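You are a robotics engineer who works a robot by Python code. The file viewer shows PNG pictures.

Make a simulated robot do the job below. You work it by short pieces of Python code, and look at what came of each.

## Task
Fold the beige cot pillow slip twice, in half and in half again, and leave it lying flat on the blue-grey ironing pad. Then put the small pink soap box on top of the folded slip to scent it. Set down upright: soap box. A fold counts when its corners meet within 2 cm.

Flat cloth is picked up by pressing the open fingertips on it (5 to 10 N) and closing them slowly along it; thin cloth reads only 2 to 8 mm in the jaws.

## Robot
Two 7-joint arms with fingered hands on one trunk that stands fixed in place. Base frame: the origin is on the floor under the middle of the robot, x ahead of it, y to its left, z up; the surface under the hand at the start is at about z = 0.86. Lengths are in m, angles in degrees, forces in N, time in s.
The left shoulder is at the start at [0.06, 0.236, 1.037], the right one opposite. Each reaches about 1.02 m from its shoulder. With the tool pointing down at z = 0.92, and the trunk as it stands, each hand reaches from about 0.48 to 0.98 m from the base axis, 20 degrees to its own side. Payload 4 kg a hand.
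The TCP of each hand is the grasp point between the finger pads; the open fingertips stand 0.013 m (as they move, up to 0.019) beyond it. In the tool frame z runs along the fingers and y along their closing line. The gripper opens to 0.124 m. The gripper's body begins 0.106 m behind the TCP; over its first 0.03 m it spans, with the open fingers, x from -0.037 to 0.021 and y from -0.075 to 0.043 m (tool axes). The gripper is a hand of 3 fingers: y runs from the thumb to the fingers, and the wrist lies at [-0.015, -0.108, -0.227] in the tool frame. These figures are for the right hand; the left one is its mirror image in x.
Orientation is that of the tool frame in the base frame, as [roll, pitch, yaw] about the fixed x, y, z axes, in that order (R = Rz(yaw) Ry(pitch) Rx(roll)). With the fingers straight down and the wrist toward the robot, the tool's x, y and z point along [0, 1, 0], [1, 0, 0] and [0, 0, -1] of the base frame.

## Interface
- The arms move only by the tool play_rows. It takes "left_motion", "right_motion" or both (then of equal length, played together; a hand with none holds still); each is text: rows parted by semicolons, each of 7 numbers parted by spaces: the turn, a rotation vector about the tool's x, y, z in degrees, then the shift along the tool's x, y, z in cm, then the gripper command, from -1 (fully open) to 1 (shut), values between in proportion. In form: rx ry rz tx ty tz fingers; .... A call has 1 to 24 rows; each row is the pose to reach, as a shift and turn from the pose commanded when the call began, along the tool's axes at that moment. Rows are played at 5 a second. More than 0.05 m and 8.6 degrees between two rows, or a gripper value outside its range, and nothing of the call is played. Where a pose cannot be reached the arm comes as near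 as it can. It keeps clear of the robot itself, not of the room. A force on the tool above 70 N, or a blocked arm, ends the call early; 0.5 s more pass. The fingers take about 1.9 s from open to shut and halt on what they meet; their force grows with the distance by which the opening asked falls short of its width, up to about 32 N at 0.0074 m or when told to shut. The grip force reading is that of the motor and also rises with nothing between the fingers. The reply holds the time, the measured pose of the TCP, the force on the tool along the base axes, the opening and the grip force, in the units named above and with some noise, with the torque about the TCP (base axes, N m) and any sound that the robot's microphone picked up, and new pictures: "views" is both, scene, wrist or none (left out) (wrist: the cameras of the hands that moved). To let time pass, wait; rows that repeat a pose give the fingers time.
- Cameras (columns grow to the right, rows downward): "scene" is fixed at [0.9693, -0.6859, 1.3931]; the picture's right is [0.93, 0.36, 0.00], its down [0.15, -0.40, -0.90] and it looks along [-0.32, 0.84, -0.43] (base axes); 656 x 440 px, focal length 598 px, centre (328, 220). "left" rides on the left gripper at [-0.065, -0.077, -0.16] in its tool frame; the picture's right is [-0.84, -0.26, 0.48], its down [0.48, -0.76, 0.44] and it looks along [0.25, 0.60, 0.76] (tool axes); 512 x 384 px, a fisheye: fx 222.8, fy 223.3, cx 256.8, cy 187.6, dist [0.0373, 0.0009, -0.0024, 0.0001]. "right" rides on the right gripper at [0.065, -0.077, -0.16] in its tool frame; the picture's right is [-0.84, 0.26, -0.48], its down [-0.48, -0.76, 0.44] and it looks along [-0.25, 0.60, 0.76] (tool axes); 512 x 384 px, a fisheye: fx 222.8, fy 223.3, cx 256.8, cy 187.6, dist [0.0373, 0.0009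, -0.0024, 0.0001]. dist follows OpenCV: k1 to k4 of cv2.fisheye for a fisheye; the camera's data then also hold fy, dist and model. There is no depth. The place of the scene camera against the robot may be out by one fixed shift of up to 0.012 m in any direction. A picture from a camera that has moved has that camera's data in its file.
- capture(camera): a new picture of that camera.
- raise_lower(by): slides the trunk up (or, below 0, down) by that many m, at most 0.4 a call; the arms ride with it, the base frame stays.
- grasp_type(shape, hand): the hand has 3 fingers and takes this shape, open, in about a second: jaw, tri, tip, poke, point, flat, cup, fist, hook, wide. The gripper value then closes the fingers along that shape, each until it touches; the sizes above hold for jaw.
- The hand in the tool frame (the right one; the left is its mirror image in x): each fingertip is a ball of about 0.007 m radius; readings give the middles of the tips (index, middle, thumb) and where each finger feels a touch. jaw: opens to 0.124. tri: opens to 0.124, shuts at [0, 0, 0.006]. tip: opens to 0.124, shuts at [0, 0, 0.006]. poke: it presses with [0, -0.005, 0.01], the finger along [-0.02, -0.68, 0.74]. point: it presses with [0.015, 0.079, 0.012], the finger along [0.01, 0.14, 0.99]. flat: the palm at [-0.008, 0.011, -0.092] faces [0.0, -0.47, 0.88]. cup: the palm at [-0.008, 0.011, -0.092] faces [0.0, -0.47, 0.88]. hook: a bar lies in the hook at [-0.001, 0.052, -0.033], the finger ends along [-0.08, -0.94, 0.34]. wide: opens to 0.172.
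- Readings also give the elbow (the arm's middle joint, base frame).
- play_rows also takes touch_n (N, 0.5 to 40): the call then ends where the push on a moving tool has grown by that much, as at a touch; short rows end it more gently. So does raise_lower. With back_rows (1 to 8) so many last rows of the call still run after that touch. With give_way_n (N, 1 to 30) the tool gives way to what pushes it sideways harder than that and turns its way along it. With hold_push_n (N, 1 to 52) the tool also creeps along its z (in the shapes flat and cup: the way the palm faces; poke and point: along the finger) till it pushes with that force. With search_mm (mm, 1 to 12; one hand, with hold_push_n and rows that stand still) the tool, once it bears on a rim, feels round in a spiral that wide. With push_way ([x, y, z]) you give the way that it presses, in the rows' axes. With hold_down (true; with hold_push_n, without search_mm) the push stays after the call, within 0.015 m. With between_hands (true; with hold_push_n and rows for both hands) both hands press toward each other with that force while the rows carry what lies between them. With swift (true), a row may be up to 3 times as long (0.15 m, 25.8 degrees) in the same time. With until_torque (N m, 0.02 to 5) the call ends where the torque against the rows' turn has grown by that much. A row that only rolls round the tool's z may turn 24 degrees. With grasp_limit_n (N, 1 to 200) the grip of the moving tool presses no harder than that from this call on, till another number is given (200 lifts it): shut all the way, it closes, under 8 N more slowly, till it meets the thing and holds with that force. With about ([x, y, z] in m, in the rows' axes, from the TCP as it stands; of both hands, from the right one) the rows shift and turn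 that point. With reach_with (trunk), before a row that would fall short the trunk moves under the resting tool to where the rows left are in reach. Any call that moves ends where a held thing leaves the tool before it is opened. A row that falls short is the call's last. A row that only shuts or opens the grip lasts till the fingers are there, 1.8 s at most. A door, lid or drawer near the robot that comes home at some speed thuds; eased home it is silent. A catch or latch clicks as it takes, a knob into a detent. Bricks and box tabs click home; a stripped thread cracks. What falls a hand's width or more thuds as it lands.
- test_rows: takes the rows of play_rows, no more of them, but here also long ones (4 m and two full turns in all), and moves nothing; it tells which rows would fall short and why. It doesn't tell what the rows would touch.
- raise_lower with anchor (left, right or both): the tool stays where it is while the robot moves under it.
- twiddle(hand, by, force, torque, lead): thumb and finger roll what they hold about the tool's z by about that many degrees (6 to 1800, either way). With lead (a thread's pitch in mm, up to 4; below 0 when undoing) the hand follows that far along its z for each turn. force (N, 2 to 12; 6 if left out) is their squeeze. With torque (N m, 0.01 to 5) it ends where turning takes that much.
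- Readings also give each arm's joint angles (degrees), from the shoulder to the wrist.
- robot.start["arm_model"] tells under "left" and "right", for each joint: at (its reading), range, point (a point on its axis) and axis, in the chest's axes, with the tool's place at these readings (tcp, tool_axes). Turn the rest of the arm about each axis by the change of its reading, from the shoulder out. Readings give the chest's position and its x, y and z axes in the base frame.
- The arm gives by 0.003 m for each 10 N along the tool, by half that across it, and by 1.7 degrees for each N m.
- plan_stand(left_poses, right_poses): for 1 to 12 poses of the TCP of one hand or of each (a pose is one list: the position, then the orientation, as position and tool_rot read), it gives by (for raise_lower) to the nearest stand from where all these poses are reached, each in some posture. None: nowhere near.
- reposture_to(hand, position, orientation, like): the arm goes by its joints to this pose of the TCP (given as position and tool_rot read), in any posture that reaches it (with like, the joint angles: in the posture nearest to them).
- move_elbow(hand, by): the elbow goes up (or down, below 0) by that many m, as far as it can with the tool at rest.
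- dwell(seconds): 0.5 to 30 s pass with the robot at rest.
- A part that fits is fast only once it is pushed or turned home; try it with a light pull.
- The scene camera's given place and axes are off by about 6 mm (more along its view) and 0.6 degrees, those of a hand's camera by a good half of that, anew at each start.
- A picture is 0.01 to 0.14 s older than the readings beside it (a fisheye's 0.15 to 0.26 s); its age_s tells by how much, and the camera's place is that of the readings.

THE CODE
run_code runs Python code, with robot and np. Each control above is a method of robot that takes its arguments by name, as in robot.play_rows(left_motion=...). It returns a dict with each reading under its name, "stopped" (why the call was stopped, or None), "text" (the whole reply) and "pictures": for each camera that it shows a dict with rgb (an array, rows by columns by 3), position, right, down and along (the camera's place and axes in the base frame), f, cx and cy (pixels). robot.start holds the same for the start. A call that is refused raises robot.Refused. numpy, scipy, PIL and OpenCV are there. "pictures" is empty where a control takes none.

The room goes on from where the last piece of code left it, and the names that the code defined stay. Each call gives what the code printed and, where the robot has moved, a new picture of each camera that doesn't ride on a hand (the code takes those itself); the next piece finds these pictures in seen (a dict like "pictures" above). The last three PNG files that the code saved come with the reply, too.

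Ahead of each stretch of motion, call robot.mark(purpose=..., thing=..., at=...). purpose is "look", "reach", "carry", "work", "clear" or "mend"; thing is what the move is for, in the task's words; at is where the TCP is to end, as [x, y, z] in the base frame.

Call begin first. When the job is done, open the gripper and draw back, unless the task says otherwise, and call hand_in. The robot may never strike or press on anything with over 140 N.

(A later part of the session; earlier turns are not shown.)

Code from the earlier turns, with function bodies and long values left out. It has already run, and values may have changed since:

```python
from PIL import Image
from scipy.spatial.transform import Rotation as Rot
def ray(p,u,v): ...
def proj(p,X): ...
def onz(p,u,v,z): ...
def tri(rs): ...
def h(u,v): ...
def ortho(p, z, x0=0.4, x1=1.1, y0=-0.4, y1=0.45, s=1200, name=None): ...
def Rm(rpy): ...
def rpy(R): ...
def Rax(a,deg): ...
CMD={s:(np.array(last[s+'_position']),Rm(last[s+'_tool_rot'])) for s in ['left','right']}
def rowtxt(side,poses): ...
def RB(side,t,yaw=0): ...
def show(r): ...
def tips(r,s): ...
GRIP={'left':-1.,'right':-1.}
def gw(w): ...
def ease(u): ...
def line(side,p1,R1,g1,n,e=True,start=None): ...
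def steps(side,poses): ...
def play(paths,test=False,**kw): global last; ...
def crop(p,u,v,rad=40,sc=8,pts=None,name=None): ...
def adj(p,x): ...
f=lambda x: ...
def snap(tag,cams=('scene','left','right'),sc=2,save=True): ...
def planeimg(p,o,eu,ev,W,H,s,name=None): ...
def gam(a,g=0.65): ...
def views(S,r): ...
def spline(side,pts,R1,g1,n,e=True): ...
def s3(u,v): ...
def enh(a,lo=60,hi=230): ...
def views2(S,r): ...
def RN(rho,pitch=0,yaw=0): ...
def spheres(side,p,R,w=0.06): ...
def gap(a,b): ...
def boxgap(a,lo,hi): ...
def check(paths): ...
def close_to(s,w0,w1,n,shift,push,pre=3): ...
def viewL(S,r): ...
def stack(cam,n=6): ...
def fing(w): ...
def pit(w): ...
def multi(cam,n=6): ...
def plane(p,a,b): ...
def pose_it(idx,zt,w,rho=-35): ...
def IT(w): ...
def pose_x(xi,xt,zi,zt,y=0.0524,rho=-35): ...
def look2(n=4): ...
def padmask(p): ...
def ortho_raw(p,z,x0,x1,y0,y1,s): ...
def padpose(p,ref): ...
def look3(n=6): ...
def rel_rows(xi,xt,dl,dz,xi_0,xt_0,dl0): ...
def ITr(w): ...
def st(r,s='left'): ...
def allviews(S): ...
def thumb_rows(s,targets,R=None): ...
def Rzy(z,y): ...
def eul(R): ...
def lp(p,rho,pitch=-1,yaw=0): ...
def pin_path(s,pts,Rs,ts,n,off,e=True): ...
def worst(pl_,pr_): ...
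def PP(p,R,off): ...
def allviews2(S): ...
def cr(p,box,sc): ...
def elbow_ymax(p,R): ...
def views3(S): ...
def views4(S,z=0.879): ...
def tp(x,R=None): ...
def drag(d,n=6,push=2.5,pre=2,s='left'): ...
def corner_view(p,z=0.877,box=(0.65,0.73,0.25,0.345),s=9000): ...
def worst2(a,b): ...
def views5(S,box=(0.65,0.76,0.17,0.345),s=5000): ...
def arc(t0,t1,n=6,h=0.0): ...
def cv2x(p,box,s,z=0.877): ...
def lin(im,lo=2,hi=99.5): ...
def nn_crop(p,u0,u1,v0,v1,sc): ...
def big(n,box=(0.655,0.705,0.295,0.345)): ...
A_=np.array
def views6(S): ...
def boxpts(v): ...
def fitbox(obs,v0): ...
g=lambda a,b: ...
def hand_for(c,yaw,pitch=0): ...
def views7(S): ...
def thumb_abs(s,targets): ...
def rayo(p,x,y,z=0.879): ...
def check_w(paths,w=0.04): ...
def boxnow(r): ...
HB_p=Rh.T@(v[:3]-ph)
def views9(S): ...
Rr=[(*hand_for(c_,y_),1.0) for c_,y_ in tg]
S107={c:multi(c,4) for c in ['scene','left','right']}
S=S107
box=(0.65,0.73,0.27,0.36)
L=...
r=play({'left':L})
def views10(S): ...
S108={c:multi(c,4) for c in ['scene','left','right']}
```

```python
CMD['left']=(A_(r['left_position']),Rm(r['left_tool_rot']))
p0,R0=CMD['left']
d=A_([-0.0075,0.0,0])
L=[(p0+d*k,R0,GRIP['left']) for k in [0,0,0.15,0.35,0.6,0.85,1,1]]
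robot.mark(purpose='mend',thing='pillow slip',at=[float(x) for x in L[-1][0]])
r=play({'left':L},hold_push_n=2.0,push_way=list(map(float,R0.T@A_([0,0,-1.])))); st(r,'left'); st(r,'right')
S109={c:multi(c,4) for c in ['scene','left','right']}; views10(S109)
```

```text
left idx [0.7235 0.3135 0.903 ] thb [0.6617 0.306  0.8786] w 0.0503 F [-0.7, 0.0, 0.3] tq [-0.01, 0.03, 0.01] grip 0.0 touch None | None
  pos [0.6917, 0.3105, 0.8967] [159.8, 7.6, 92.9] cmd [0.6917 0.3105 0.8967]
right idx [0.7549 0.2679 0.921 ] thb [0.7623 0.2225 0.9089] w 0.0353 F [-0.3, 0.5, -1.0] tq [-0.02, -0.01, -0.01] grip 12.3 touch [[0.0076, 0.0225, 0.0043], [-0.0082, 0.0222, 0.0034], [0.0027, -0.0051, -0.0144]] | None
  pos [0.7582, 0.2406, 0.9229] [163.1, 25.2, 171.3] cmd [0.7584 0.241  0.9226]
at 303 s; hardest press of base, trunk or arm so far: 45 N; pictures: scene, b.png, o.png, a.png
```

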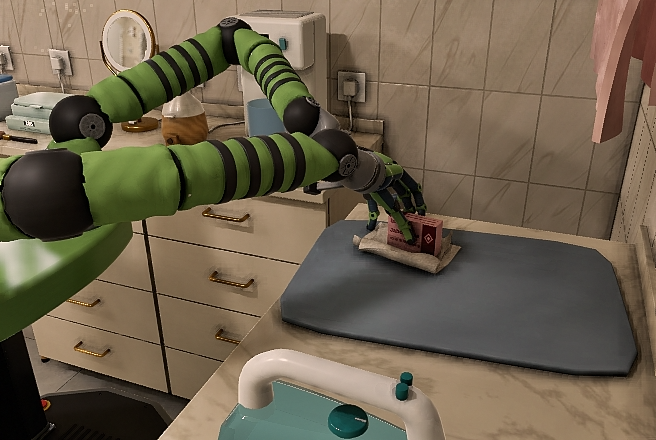

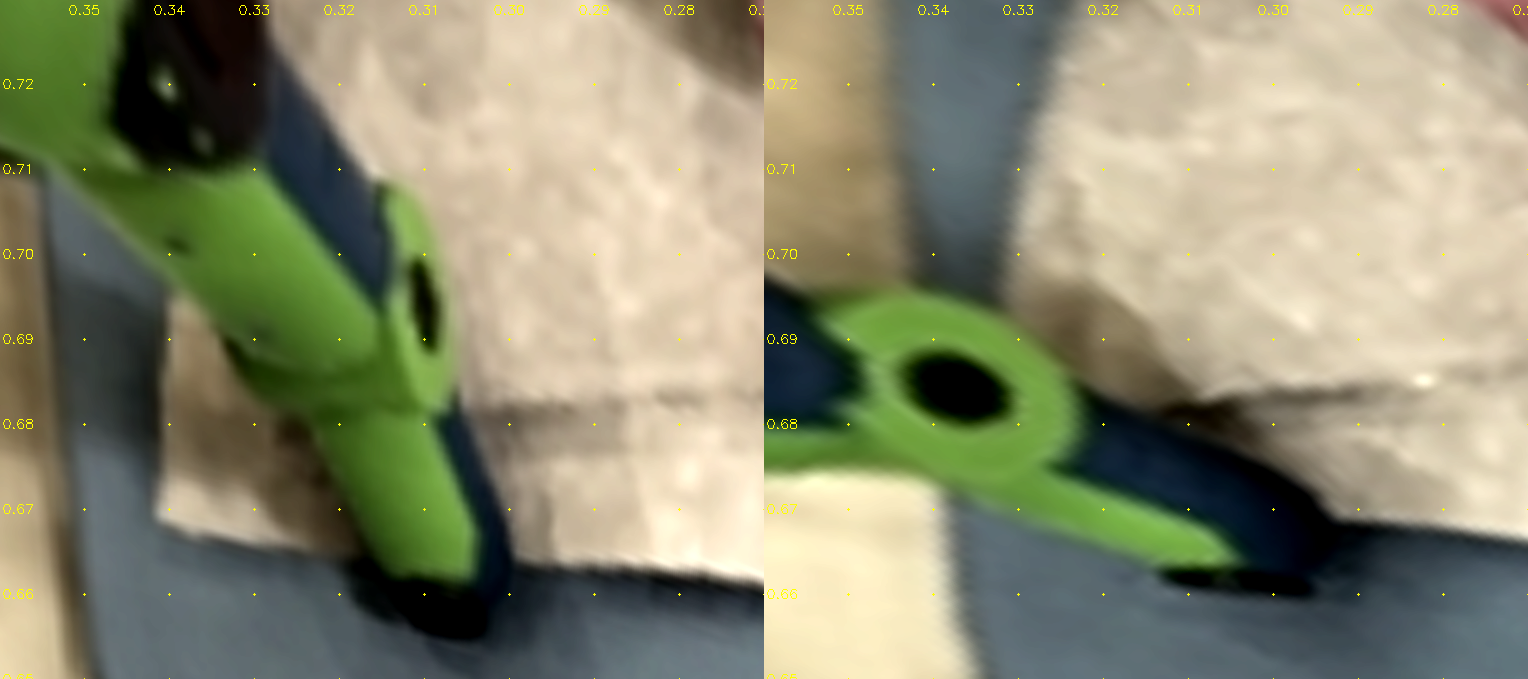

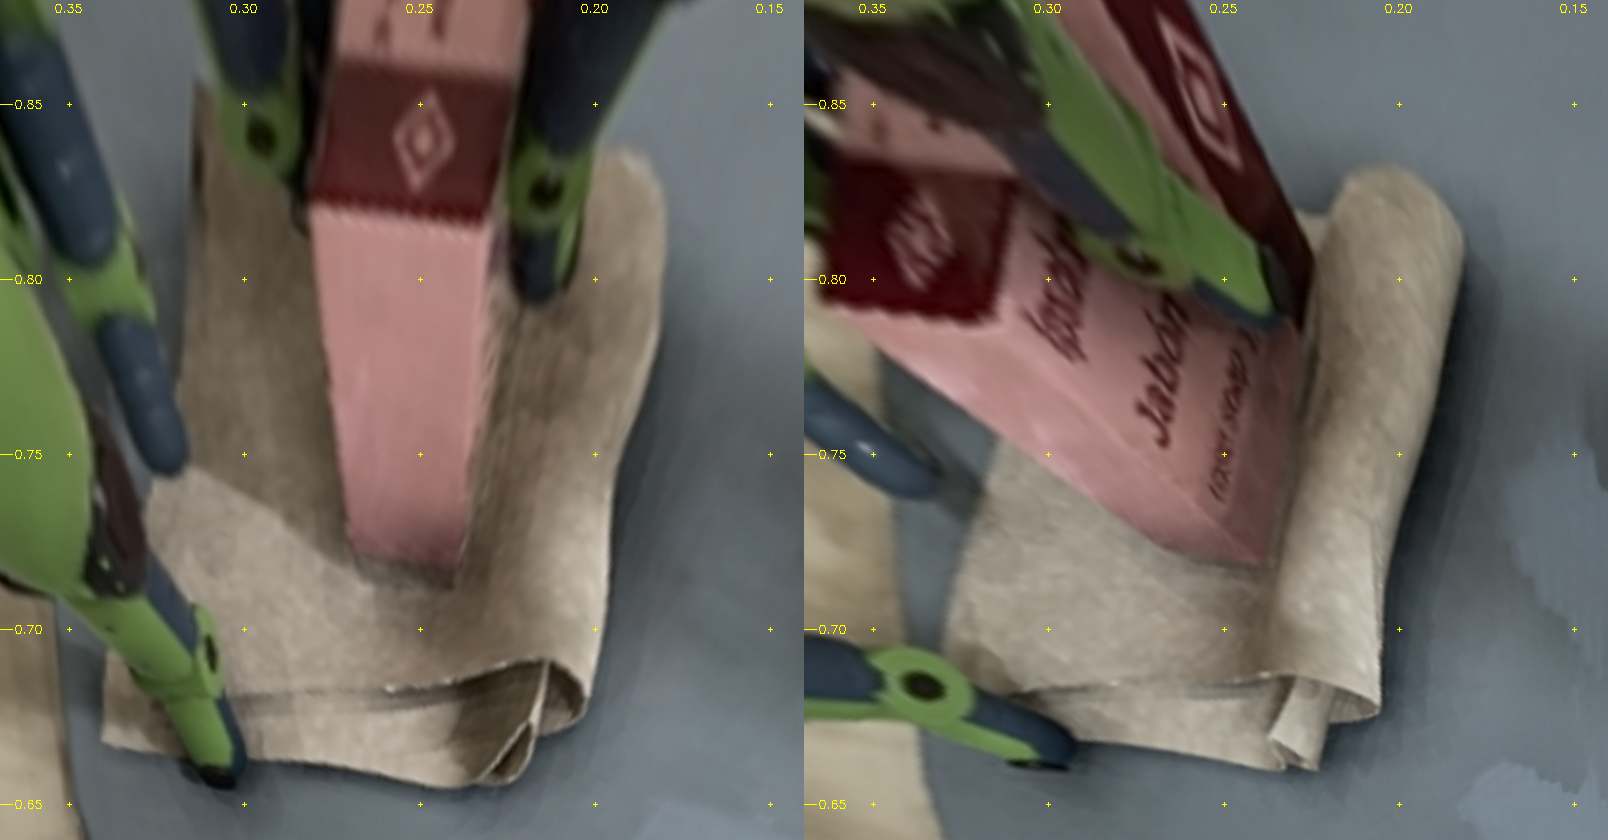

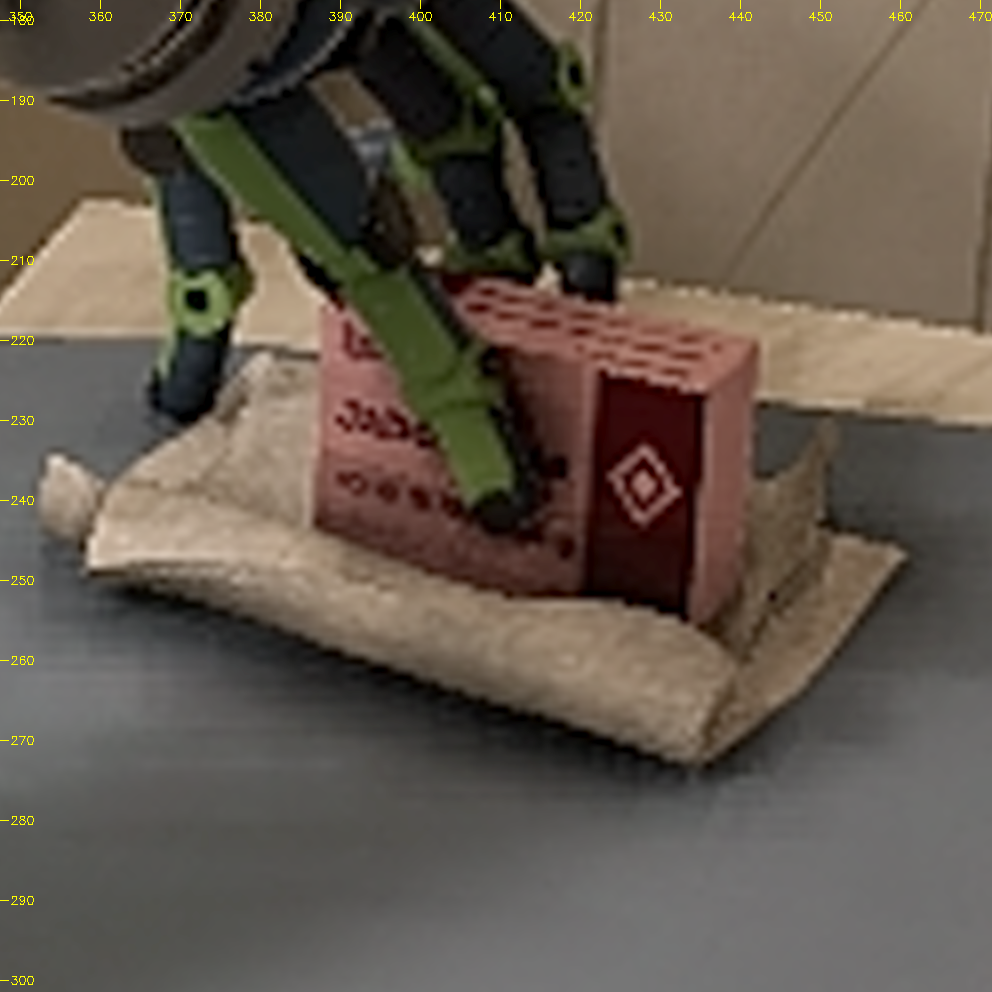

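```python
CMD['left']=(A_(r['left_position']),Rm(r['left_tool_rot']))
L=thumb_abs('left',[(0.661,0.306,0.884),(0.666,0.309,0.891),(0.678,0.315,0.893),(0.687,0.318,0.889),(0.6885,0.3185,0.8835),(0.6885,0.3185,0.8808)])
L+= [L[-1]]*5
tg=[([0.7625,0.2455,0.9098],-10)]*5+[([0.7625,0.2455,0.912],-10),([0.762,0.2455,0.919],-10),([0.758,0.246,0.927],-9.5),([0.749,0.248,0.931],-8),([0.740,0.250,0.931],-6.5),([0.736,0.251,0.930],-6)]
Rr=[(*hand_for(c_,y_),1.0) for c_,y_ in tg]
check({'left':L,'right':[(p,R,gw(0.036)) for p,R,_ in Rr]})
robot.mark(purpose='mend',thing='soap box',at=[float(x) for x in Rr[-1][0]])
r=play({'left':L,'right':Rr}); st(r,'left'); st(r,'right'); print(np.round(boxnow(r),4))
S110={c:multi(c,4) for c in ['scene','left','right']}; views10(S110)
```

```text
hands [0.021 0.022 0.026 0.029 0.031 0.032 0.034 0.032 0.027 0.023 0.022]
left {'soap': np.float64(0.212), 'iron': np.float64(0.438), 'handle': np.float64(0.47)} top(body) 0.028
right {'soap': np.float64(0.081), 'iron': np.float64(0.26), 'handle': np.float64(0.267)} top(body) 0.055
left idx [0.7526 0.3255 0.9059] thb [0.6928 0.3179 0.8813] w 0.0496 F [-0.4, -0.8, 1.9] tq [-0.01, 0.05, 0.02] grip 0.1 touch None | None
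  pos [0.7208, 0.3225, 0.8996] [159.8, 7.6, 92.9] cmd [0.7185 0.323  0.8989]
right idx [0.7262 0.2736 0.9386] thb [0.7364 0.2286 0.9265] w 0.0353 F [0.8, -0.4, -1.8] tq [-0.02, 0.0, 0.0] grip 12.5 touch [[0.0081, 0.0215, 0.0042], [-0.0085, 0.0223, 0.0044], [0.003, -0.0041, -0.0152]] | None
  pos [0.7312, 0.2465, 0.9405] [163.3, 25.0, 175.0] cmd [0.7322 0.2462 0.9428]
[ 0.735   0.2512  0.9276 -0.042   0.1286 -6.2752]
at 306 s; hardest press of base, trunk or arm so far: 45 N; pictures: scene, b.png, o.png, a.png
```

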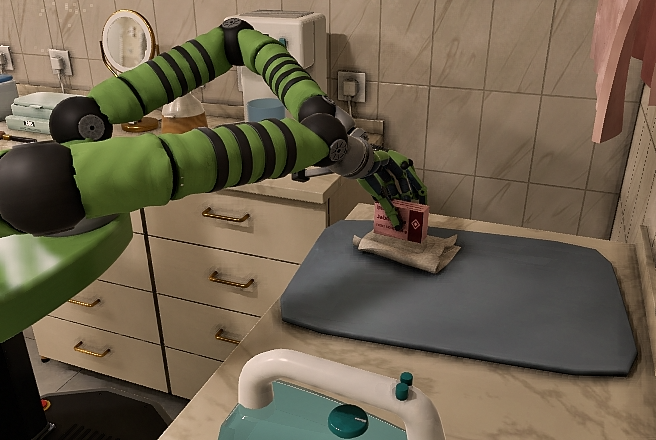

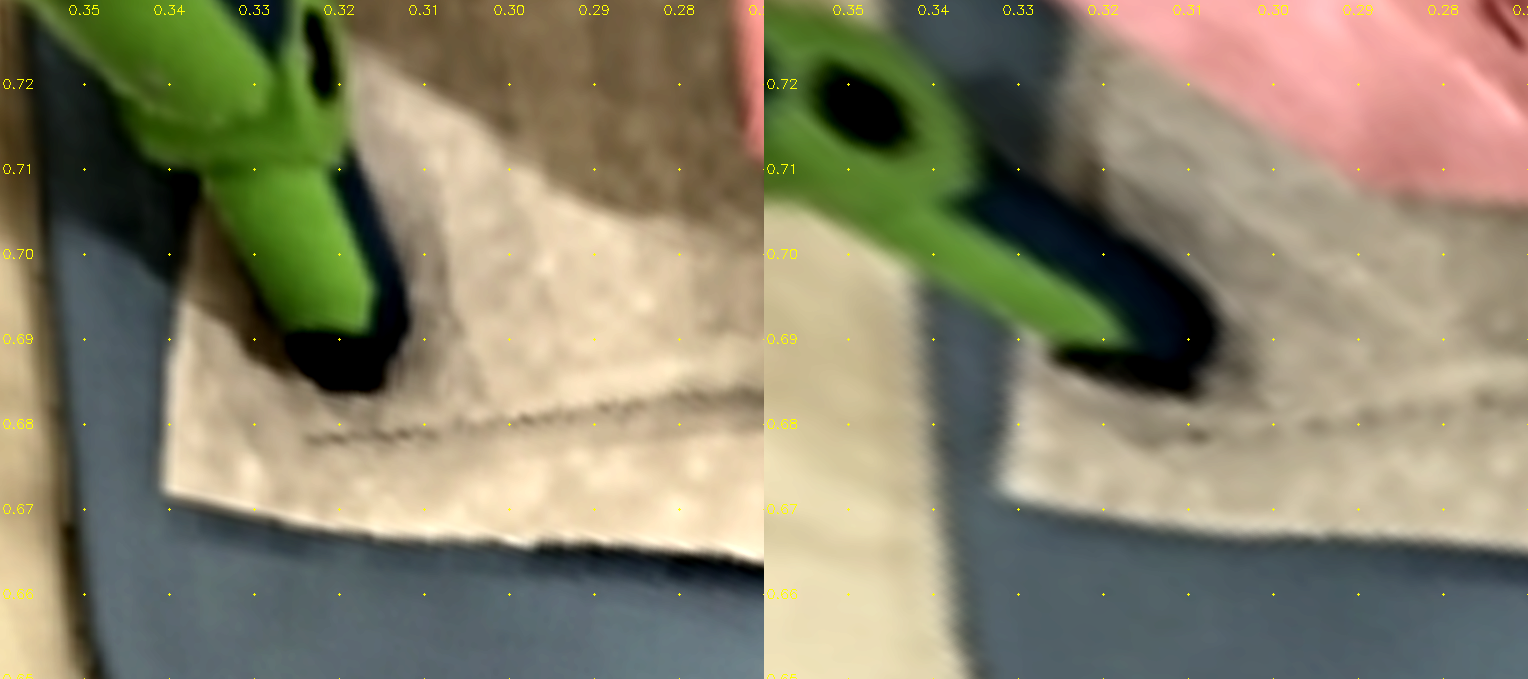

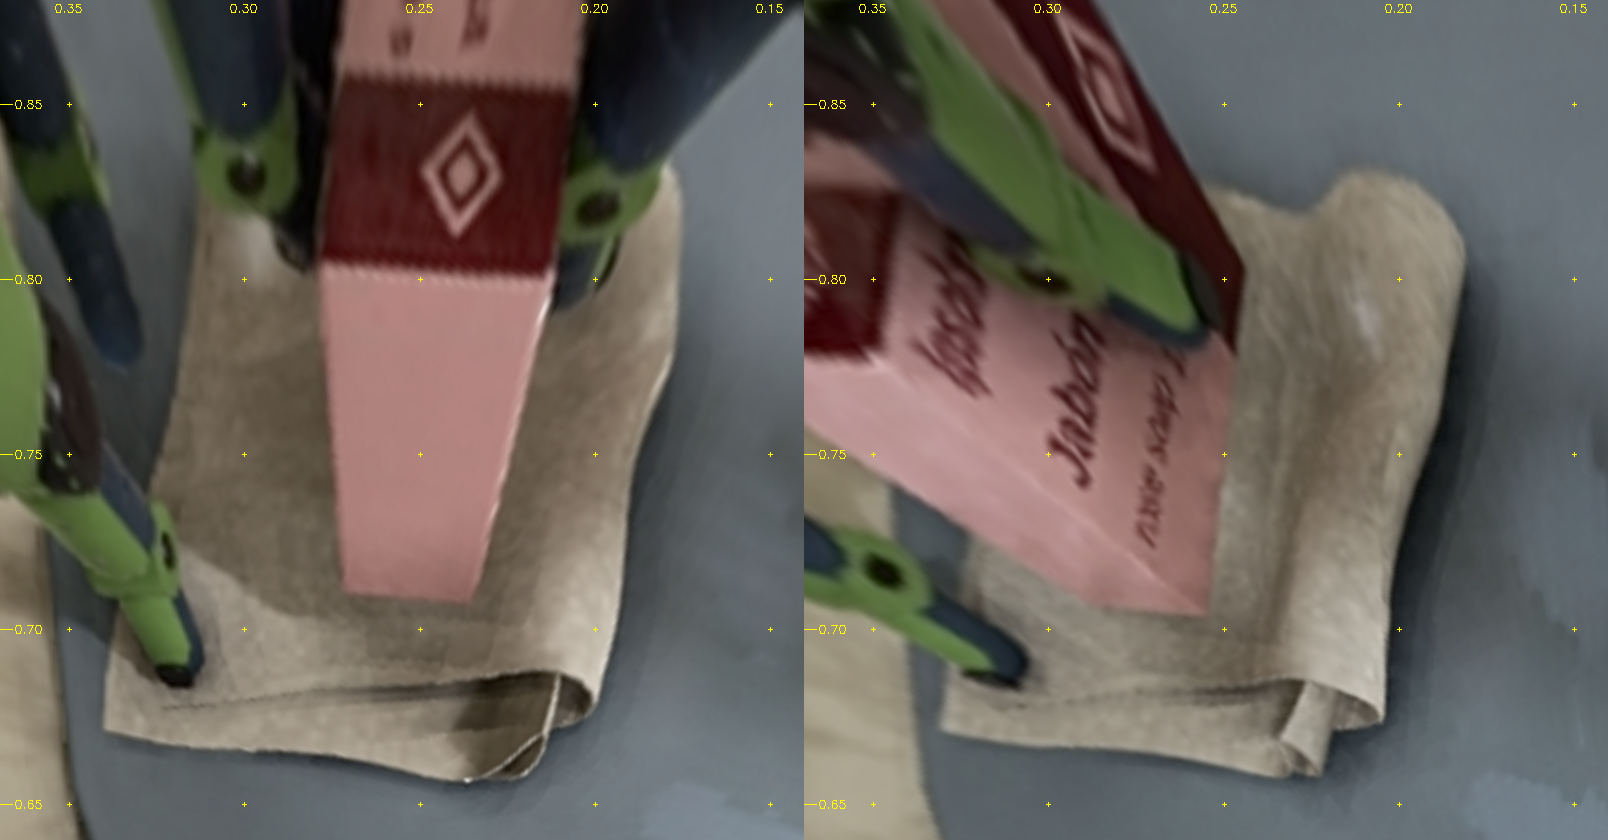

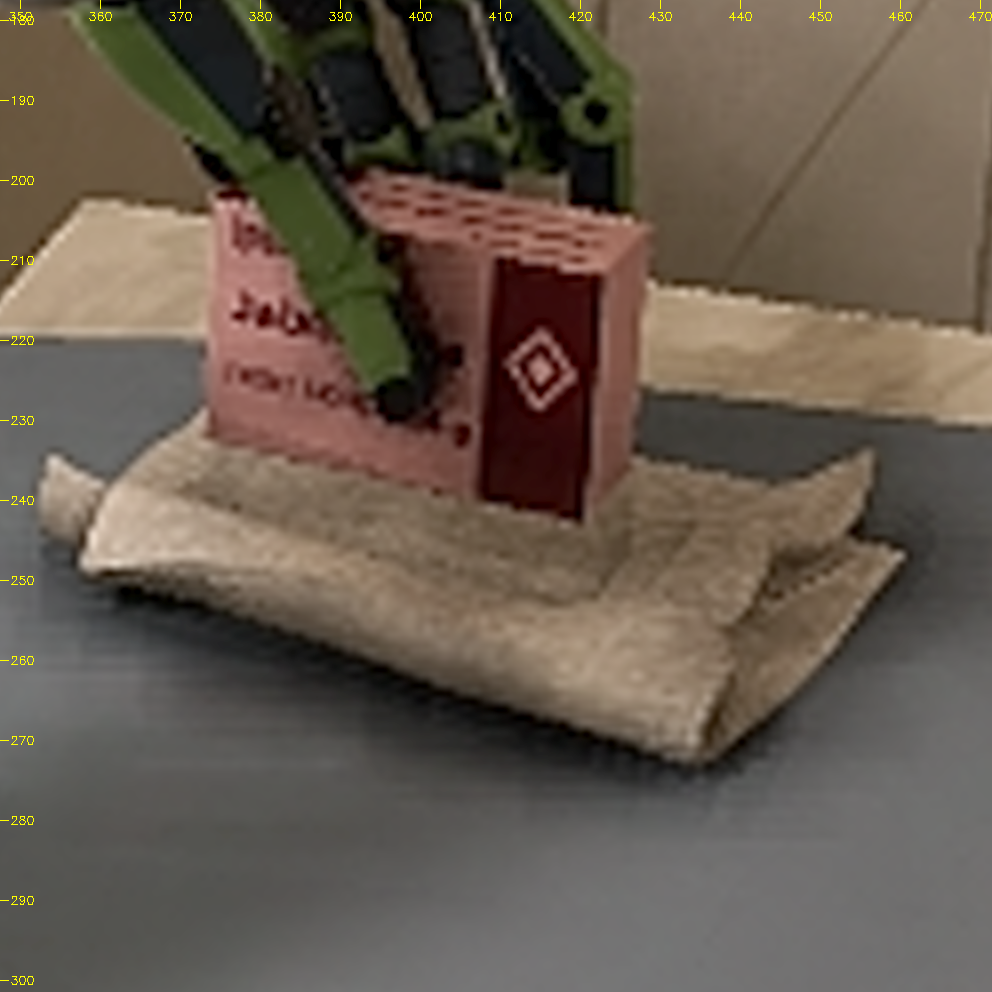

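```python
def by_far(fx,fy,z,h):
    u=A_([np.cos(np.radians(h)),np.sin(np.radians(h))]); c=A_([fx,fy])-0.0438*u
    return hand_for([c[0],c[1],z],h)
for fx,fy,z,h in [(0.830,0.302,0.932,22),(0.830,0.302,0.932,28),(0.830,0.302,0.932,34),(0.836,0.290,0.909,15),(0.836,0.290,0.909,21)]:
    p,R=by_far(fx,fy,z,h); print(h,np.round(p+R@HB_p,4),np.round(Rot.from_matrix(R).as_euler('xyz',degrees=True),1))
    check({'right':[(p,R,gw(0.036))]}); check({'right':[(p,R,gw(0.062))]})
print(onz(S110['scene'],456.5,233.5,0.893),onz(S110['scene'],456.5,233.5,0.89),onz(S110['scene'],456.5,233.5,0.896))
Image.fromarray(gam(S110['left']['rgb'],0.85)).resize((1280,960),Image.LANCZOS).save('b.png')
Image.fromarray(gam(S110['right']['rgb'],0.85)).resize((1280,960),Image.LANCZOS).save('o.png')
```

```text
22 [0.7894 0.2856 0.932 ] [ 163.3   25.1 -156.7]
hands [0.02]
right {'soap': np.float64(0.087), 'iron': np.float64(0.284), 'handle': np.float64(0.287)} top(body) 0.077
hands [0.009]
right {'soap': np.float64(0.087), 'iron': np.float64(0.284), 'handle': np.float64(0.287)} top(body) 0.074
28 [0.7913 0.2814 0.932 ] [ 163.3   25.1 -150.7]
hands [0.024]
right {'soap': np.float64(0.084), 'iron': np.float64(0.282), 'handle': np.float64(0.284)} top(body) 0.077
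hands [0.011]
right {'soap': np.float64(0.084), 'iron': np.float64(0.282), 'handle': np.float64(0.284)} top(body) 0.074
34 [0.7937 0.2775 0.932 ] [ 163.3   25.1 -144.7]
hands [0.028]
right {'soap': np.float64(0.082), 'iron': np.float64(0.281), 'handle': np.float64(0.284)} top(body) 0.077
hands [0.015]
right {'soap': np.float64(0.082), 'iron': np.float64(0.281), 'handle': np.float64(0.284)} top(body) 0.074
15 [0.7937 0.2787 0.909 ] [ 163.3   25.1 -163.7]
hands [0.014]
right {'soap': np.float64(0.067), 'iron': np.float64(0.267), 'handle': np.float64(0.275)} top(body) 0.054
hands [0.008]
right {'soap': np.float64(0.067), 'iron': np.float64(0.267), 'handle': np.float64(0.275)} top(body) 0.051
21 [0.7951 0.2743 0.909 ] [ 163.3   25.1 -157.7]
hands [0.022]
right {'soap': np.float64(0.062), 'iron': np.float64(0.262), 'handle': np.float64(0.27)} top(body) 0.054
hands [0.015]
right {'soap': np.float64(0.062), 'iron': np.float64(0.262), 'handle': np.float64(0.27)} top(body) 0.051
[0.8259939  0.30392678 0.893     ] [0.8251519  0.30995992 0.89      ] [0.8268359  0.29789365 0.896     ]
at 306 s; hardest press of base, trunk or arm so far: 45 N; pictures: b.png, o.png
```

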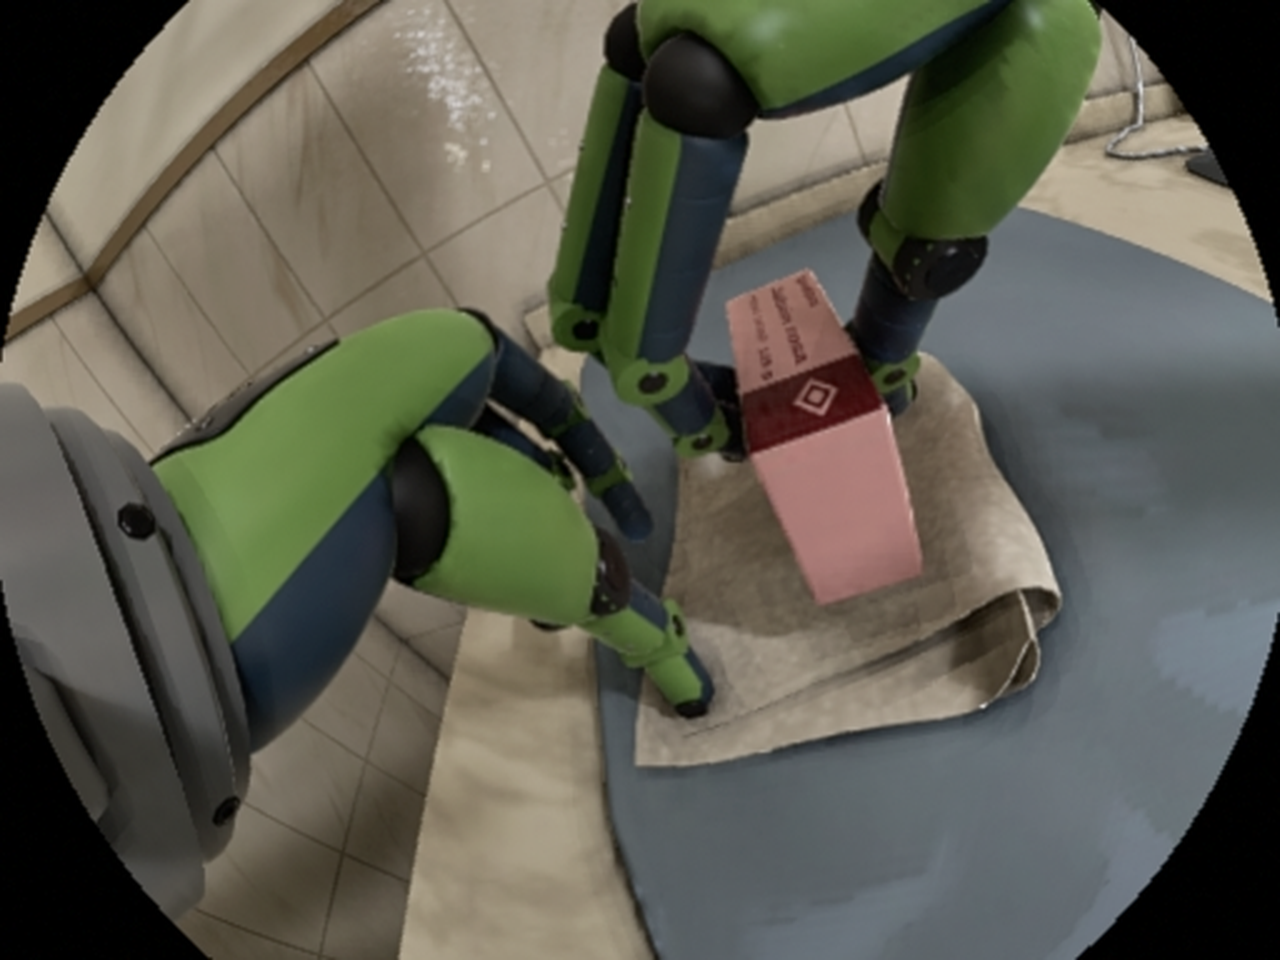

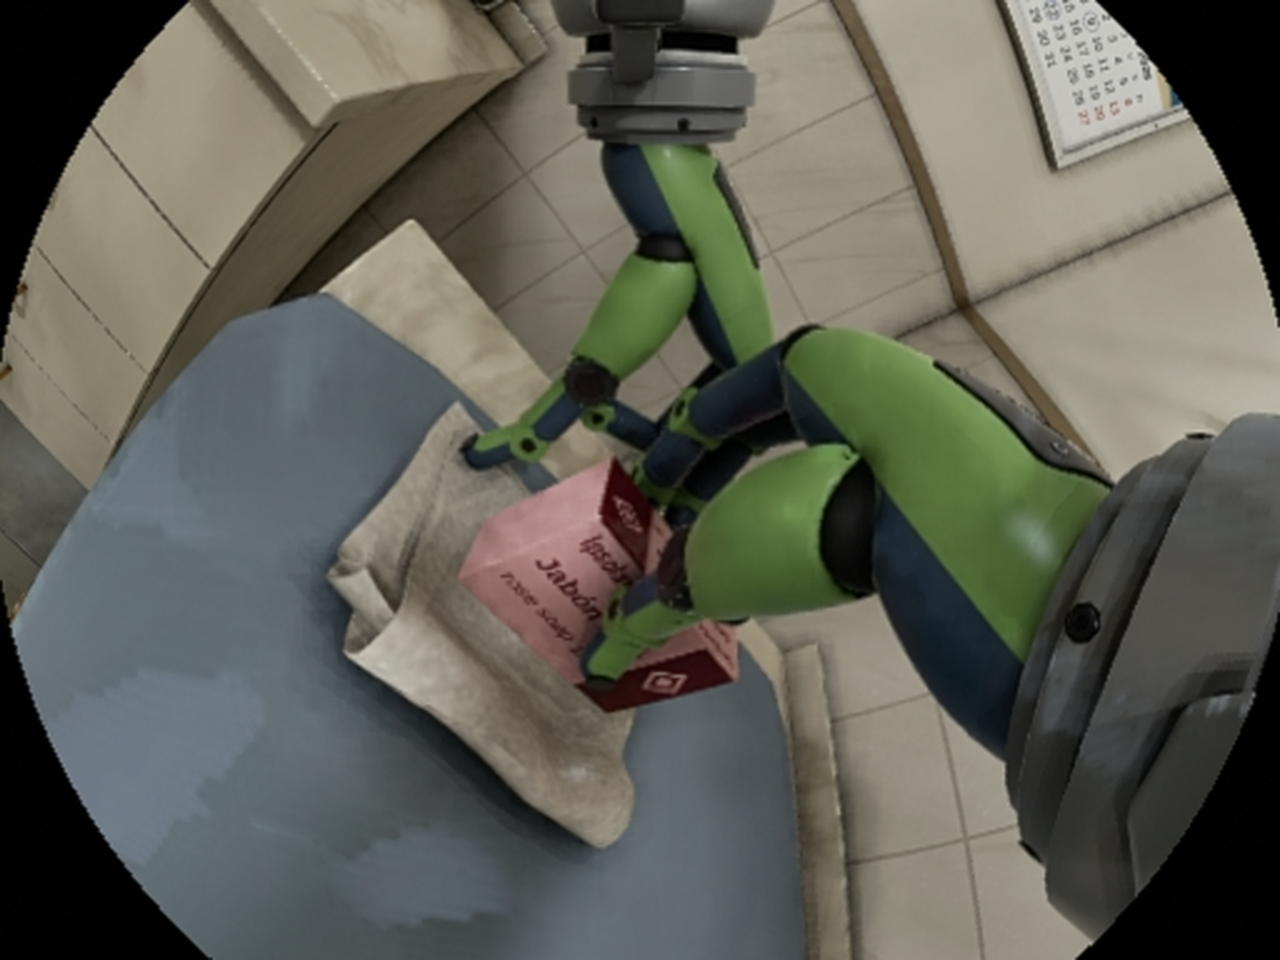

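```python
p0,R0=CMD['right']
pH,RH=by_far(0.829,0.302,0.9315,29); cH=pH+RH@HB_p; c0=p0+R0@HB_p
n=9; s=ease(np.arange(1,n+1)/n)
Rr=[]
for k in s:
    c_=A_([c0[0]+(cH[0]-c0[0])*k, c0[1]+(cH[1]-c0[1])*k**2, c0[2]+(cH[2]-c0[2])*k+0.006*np.sin(np.pi*k)])
    Rr.append((*hand_for(c_,-6+35*k),1.0))
check_w({'right':Rr},0.036)
t=play({'right':Rr+[(*by_far(0.833,0.296,0.915,25),1.0),(*by_far(0.836,0.290,0.909,21),1.0)]},test=True)
if 'every row is in reach' in t['text']:
    robot.mark(purpose='carry',thing='soap box',at=[float(x) for x in by_far(0.836,0.290,0.909,21)[0]])
    r=play({'right':Rr}); st(r,'left'); st(r,'right'); print(np.round(boxnow(r),4),r['right_elbow'])
    S111={c:multi(c,4) for c in ['scene','left','right']}
    P=A_(list(boxpts(boxnow(r)).values()))
    Image.fromarray(gam(crop(S111['scene'],430,235,50,10,P),0.8)).save('a.png')
    Image.fromarray(gam(crop(S111['left'],300,185,70,7,P),0.8)).save('b.png')
    Image.fromarray(gam(crop(S111['right'],230,235,75,7,P),0.8)).save('o.png')
```

```text
hands [0.022 0.024 0.027 0.029 0.029 0.026 0.025 0.024 0.024]
right {'soap': np.float64(0.083), 'iron': np.float64(0.265), 'handle': np.float64(0.264)} top(body) 0.076
{'right': (np.float64(0.017), np.float64(5.19))}
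right hand would fall short: row 6, 7, 8, 9, 10, 11 (row 6: the arm is stretched; short by 0.005 m and 2.0 degrees; no clear posture reaches the last pose from here; it does with the tool turned by [14.0, -25.0, -8.0] degrees about the base axes; with reach_with the robot looks for a place from which the rows are in reach)
right fingertips at the last pose, as now bent (base frame): [[0.776, 0.29, 0.92], [0.79, 0.296, 0.928], [0.806, 0.255, 0.908]]
at 306 s; hardest press of base, trunk or arm so far: 45 N; pictures: scene
```

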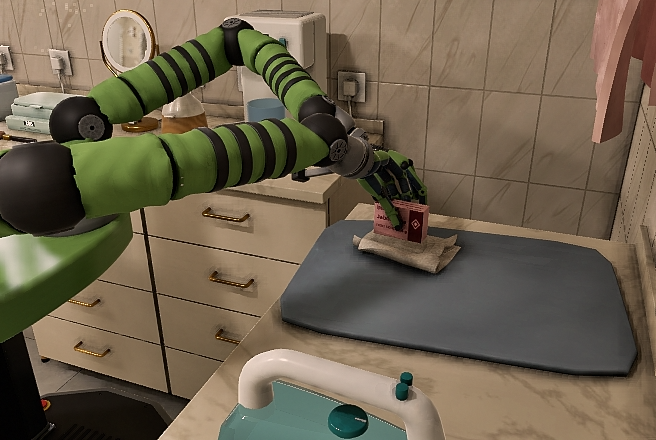

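```python
sh=A_([0.06,-0.236,1.037])
def wr(p,R): return np.linalg.norm(p+R@A_([-0.015,-0.108,-0.227])-sh)
print('now',wr(*CMD['right']),'earlier far pose',wr(A_([0.8217,0.2871,0.8957]),Rm([146.9,24,165])))
for h in [-10,-4,0,4,8,12,16]:
    out=[]
    for fx,fy,z in [(0.829,0.302,0.9315),(0.836,0.290,0.909)]:
        p,R=by_far(fx,fy,z,h)
        t=robot.test_rows(right_motion=rowtxt('right',[(p,R,1.0)]))
        S_=spheres('right',p,R,0.036); Sl=spheres('left',*CMD['left'],w=0.049)
        out.append((round(wr(p,R),3),'ok' if 'every row is in reach' in t['text'] else t['text'][:110],round(gap(Sl,S_),3),np.round((p+R@HB_p)[:2],3)))
    print(h,out)
```

```text
now 0.678374358790898 earlier far pose 0.7434705250106196
-10 [(np.float64(0.744), 'ok', np.float64(0.011), array([0.786, 0.31 ])), (np.float64(0.741), 'ok', np.float64(-0.002), array([0.793, 0.298]))]
-4 [(np.float64(0.751), 'ok', np.float64(0.009), array([0.785, 0.305])), (np.float64(0.749), 'ok', np.float64(-0.002), array([0.792, 0.293]))]
0 [(np.float64(0.758), 'ok', np.float64(0.009), array([0.785, 0.302])), (np.float64(0.756), 'ok', np.float64(-0.0), array([0.792, 0.29 ]))]
4 [(np.float64(0.765), 'ok', np.float64(0.01), array([0.785, 0.299])), (np.float64(0.764), 'ok', np.float64(0.003), array([0.792, 0.287]))]
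8 [(np.float64(0.774), 'ok', np.float64(0.012), array([0.786, 0.296])), (np.float64(0.773), 'ok', np.float64(0.006), array([0.793, 0.284]))]
12 [(np.float64(0.783), 'right hand would fall short: row 1 (row 1: the arm is stretched; short by 0.005 m and 2.0 degrees; no clear po', np.float64(0.014), array([0.786, 0.293])), (np.float64(0.782), 'right hand would fall short: row 1 (row 1: the arm is stretched; short by 0.005 m and 1.0 degrees; no clear po', np.float64(0.011), array([0.793, 0.281]))]
16 [(np.float64(0.794), 'right hand would fall short: row 1 (row 1: the arm is stretched; short by 0.01 m and 3.0 degrees; no clear pos', np.float64(0.017), array([0.787, 0.29 ])), (np.float64(0.793), 'right hand would fall short: row 1 (row 1: the arm is stretched; short by 0.01 m and 3.0 degrees; no clear pos', np.float64(0.015), array([0.794, 0.278]))]
at 306 s; hardest press of base, trunk or arm so far: 45 N; pictures: scene
```

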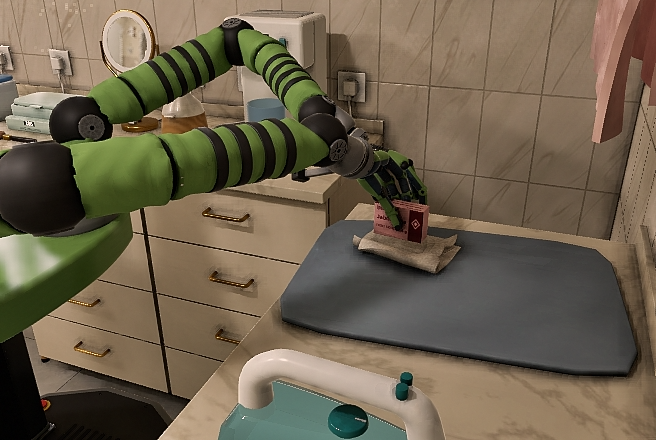

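```python
pL,RL=CMD['left']; w0=(1-GRIP['left'])*0.062; w1=0.018
print(w0,RL[:,1])
n=11
kL=np.r_[ease(np.arange(1,8)/7),np.ones(n-7)]
L=[(pL+RL@A_([0,-(w0-w1)/2,0])*k,RL,gw(w0+(w1-w0)*k)) for k in kL]
p0,R0=CMD['right']
pH,RH=by_far(0.826,0.299,0.931,5); cH=pH+RH@HB_p; c0=p0+R0@HB_p
s=np.r_[0,0,ease(np.arange(1,n-1)/(n-2))]
Rr=[]
for k in s:
    c_=A_([c0[0]+(cH[0]-c0[0])*k, c0[1]+(cH[1]-c0[1])*k**2, c0[2]+(cH[2]-c0[2])*k+0.006*np.sin(np.pi*k)])
    Rr.append((*hand_for(c_,-6+11*k),1.0))
check({'left':L,'right':[(p,R,gw(0.036)) for p,R,_ in Rr]})
for a in [(0.835,0.298,0.909,5),(0.836,0.286,0.909,4)]:
    check({'left':[L[-1]],'right':[(*by_far(*a),gw(0.036))]})
print([round(float(elbow_ymax(p,R)),3) for p,R,_ in L[::3]], L[-1][0])
t=play({'left':L+[L[-1]]*2,'right':Rr+[(*by_far(0.835,0.298,0.911,5),1.0),(*by_far(0.836,0.286,0.909,4),1.0)]},test=True)
```

```text
0.05 [0.93498068 0.09309053 0.34226494]
hands [0.022 0.022 0.023 0.024 0.026 0.028 0.028 0.028 0.027 0.027 0.026]
left {'soap': np.float64(0.212), 'iron': np.float64(0.444), 'handle': np.float64(0.476)} top(body) 0.027
right {'soap': np.float64(0.095), 'iron': np.float64(0.27), 'handle': np.float64(0.272)} top(body) 0.075
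hands [0.018]
left {'soap': np.float64(0.216), 'iron': np.float64(0.444), 'handle': np.float64(0.477)} top(body) 0.027
right {'soap': np.float64(0.086), 'iron': np.float64(0.285), 'handle': np.float64(0.295)} top(body) 0.054
hands [0.023]
left {'soap': np.float64(0.216), 'iron': np.float64(0.444), 'handle': np.float64(0.477)} top(body) 0.027
right {'soap': np.float64(0.08), 'iron': np.float64(0.276), 'handle': np.float64(0.285)} top(body) 0.054
[0.588, 0.591, 0.593, 0.593] [0.70356633 0.32155891 0.89344669]
{'left': (np.float64(0.003), 0), 'right': (np.float64(0.022), np.float64(1.63))}
every row is in reach
left fingertips at the last pose, as now bent (base frame): [[0.737, 0.323, 0.9], [0.677, 0.335, 0.944], [0.677, 0.317, 0.876]]
right fingertips at the last pose, as now bent (base frame): [[0.779, 0.304, 0.92], [0.794, 0.306, 0.928], [0.797, 0.261, 0.908]]
at 306 s; hardest press of base, trunk or arm so far: 45 N; pictures: scene
```

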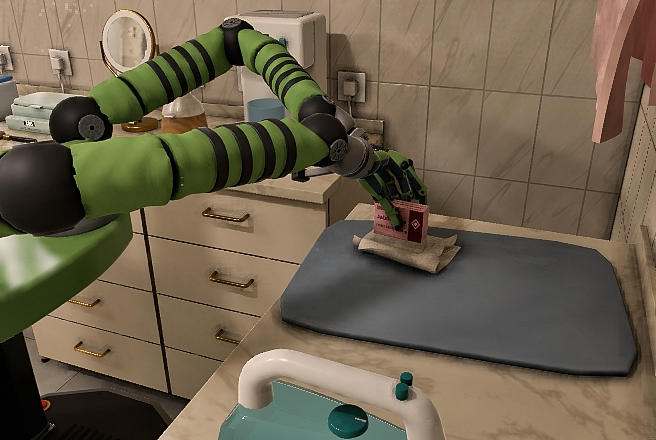

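```python
kL=np.r_[np.arange(1,8)/7,np.ones(n-7)]
L=[(pL+RL@A_([0,-(w0-w1)/2,0])*k+A_([0,0,0.0003]),RL,gw(w0+(w1-w0)*k)) for k in kL]
robot.mark(purpose='carry',thing='soap box',at=[float(x) for x in by_far(0.836,0.287,0.909,4)[0]])
r=play({'left':L,'right':Rr}); st(r,'left'); st(r,'right'); print(np.round(boxnow(r),4),r['right_elbow'],r['left_elbow'])
S111={c:multi(c,4) for c in ['scene','left','right']}
P=A_(list(boxpts(boxnow(r)).values()))
Image.fromarray(gam(crop(S111['scene'],430,235,50,10,P),0.8)).save('a.png')
Image.fromarray(gam(crop(S111['left'],320,205,100,5,P),0.8)).save('b.png')
Image.fromarray(gam(crop(S111['right'],220,230,85,6,P),0.8)).save('o.png')
```

```text
left idx [0.723  0.3219 0.8952] thb [0.6931 0.3189 0.8807] w 0.0185 F [-1.1, 0.2, 0.7] tq [0.0, -0.01, 0.0] grip 0.0 touch None | None
  pos [0.706, 0.3213, 0.8945] [159.8, 7.6, 92.9] cmd [0.7036 0.3216 0.8937]
right idx [0.7701 0.3162 0.9412] thb [0.7891 0.2742 0.9291] w 0.0353 F [0.2, 0.3, -1.5] tq [-0.02, -0.02, 0.0] grip 12.1 touch [[0.0075, 0.0224, 0.0039], [-0.0096, 0.0224, 0.004], [0.0033, -0.0047, -0.0146]] | None
  pos [0.7804, 0.2907, 0.9431] [163.3, 25.1, -173.5] cmd [0.7796 0.2898 0.9438]
[ 0.7832  0.2961  0.9302 -0.0398  0.0286  5.2248] [0.4377, -0.1141, 1.0794] [0.2373, 0.5713, 1.1642]
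at 308 s; hardest press of base, trunk or arm so far: 45 N; pictures: scene, a.png, b.png, o.png
```

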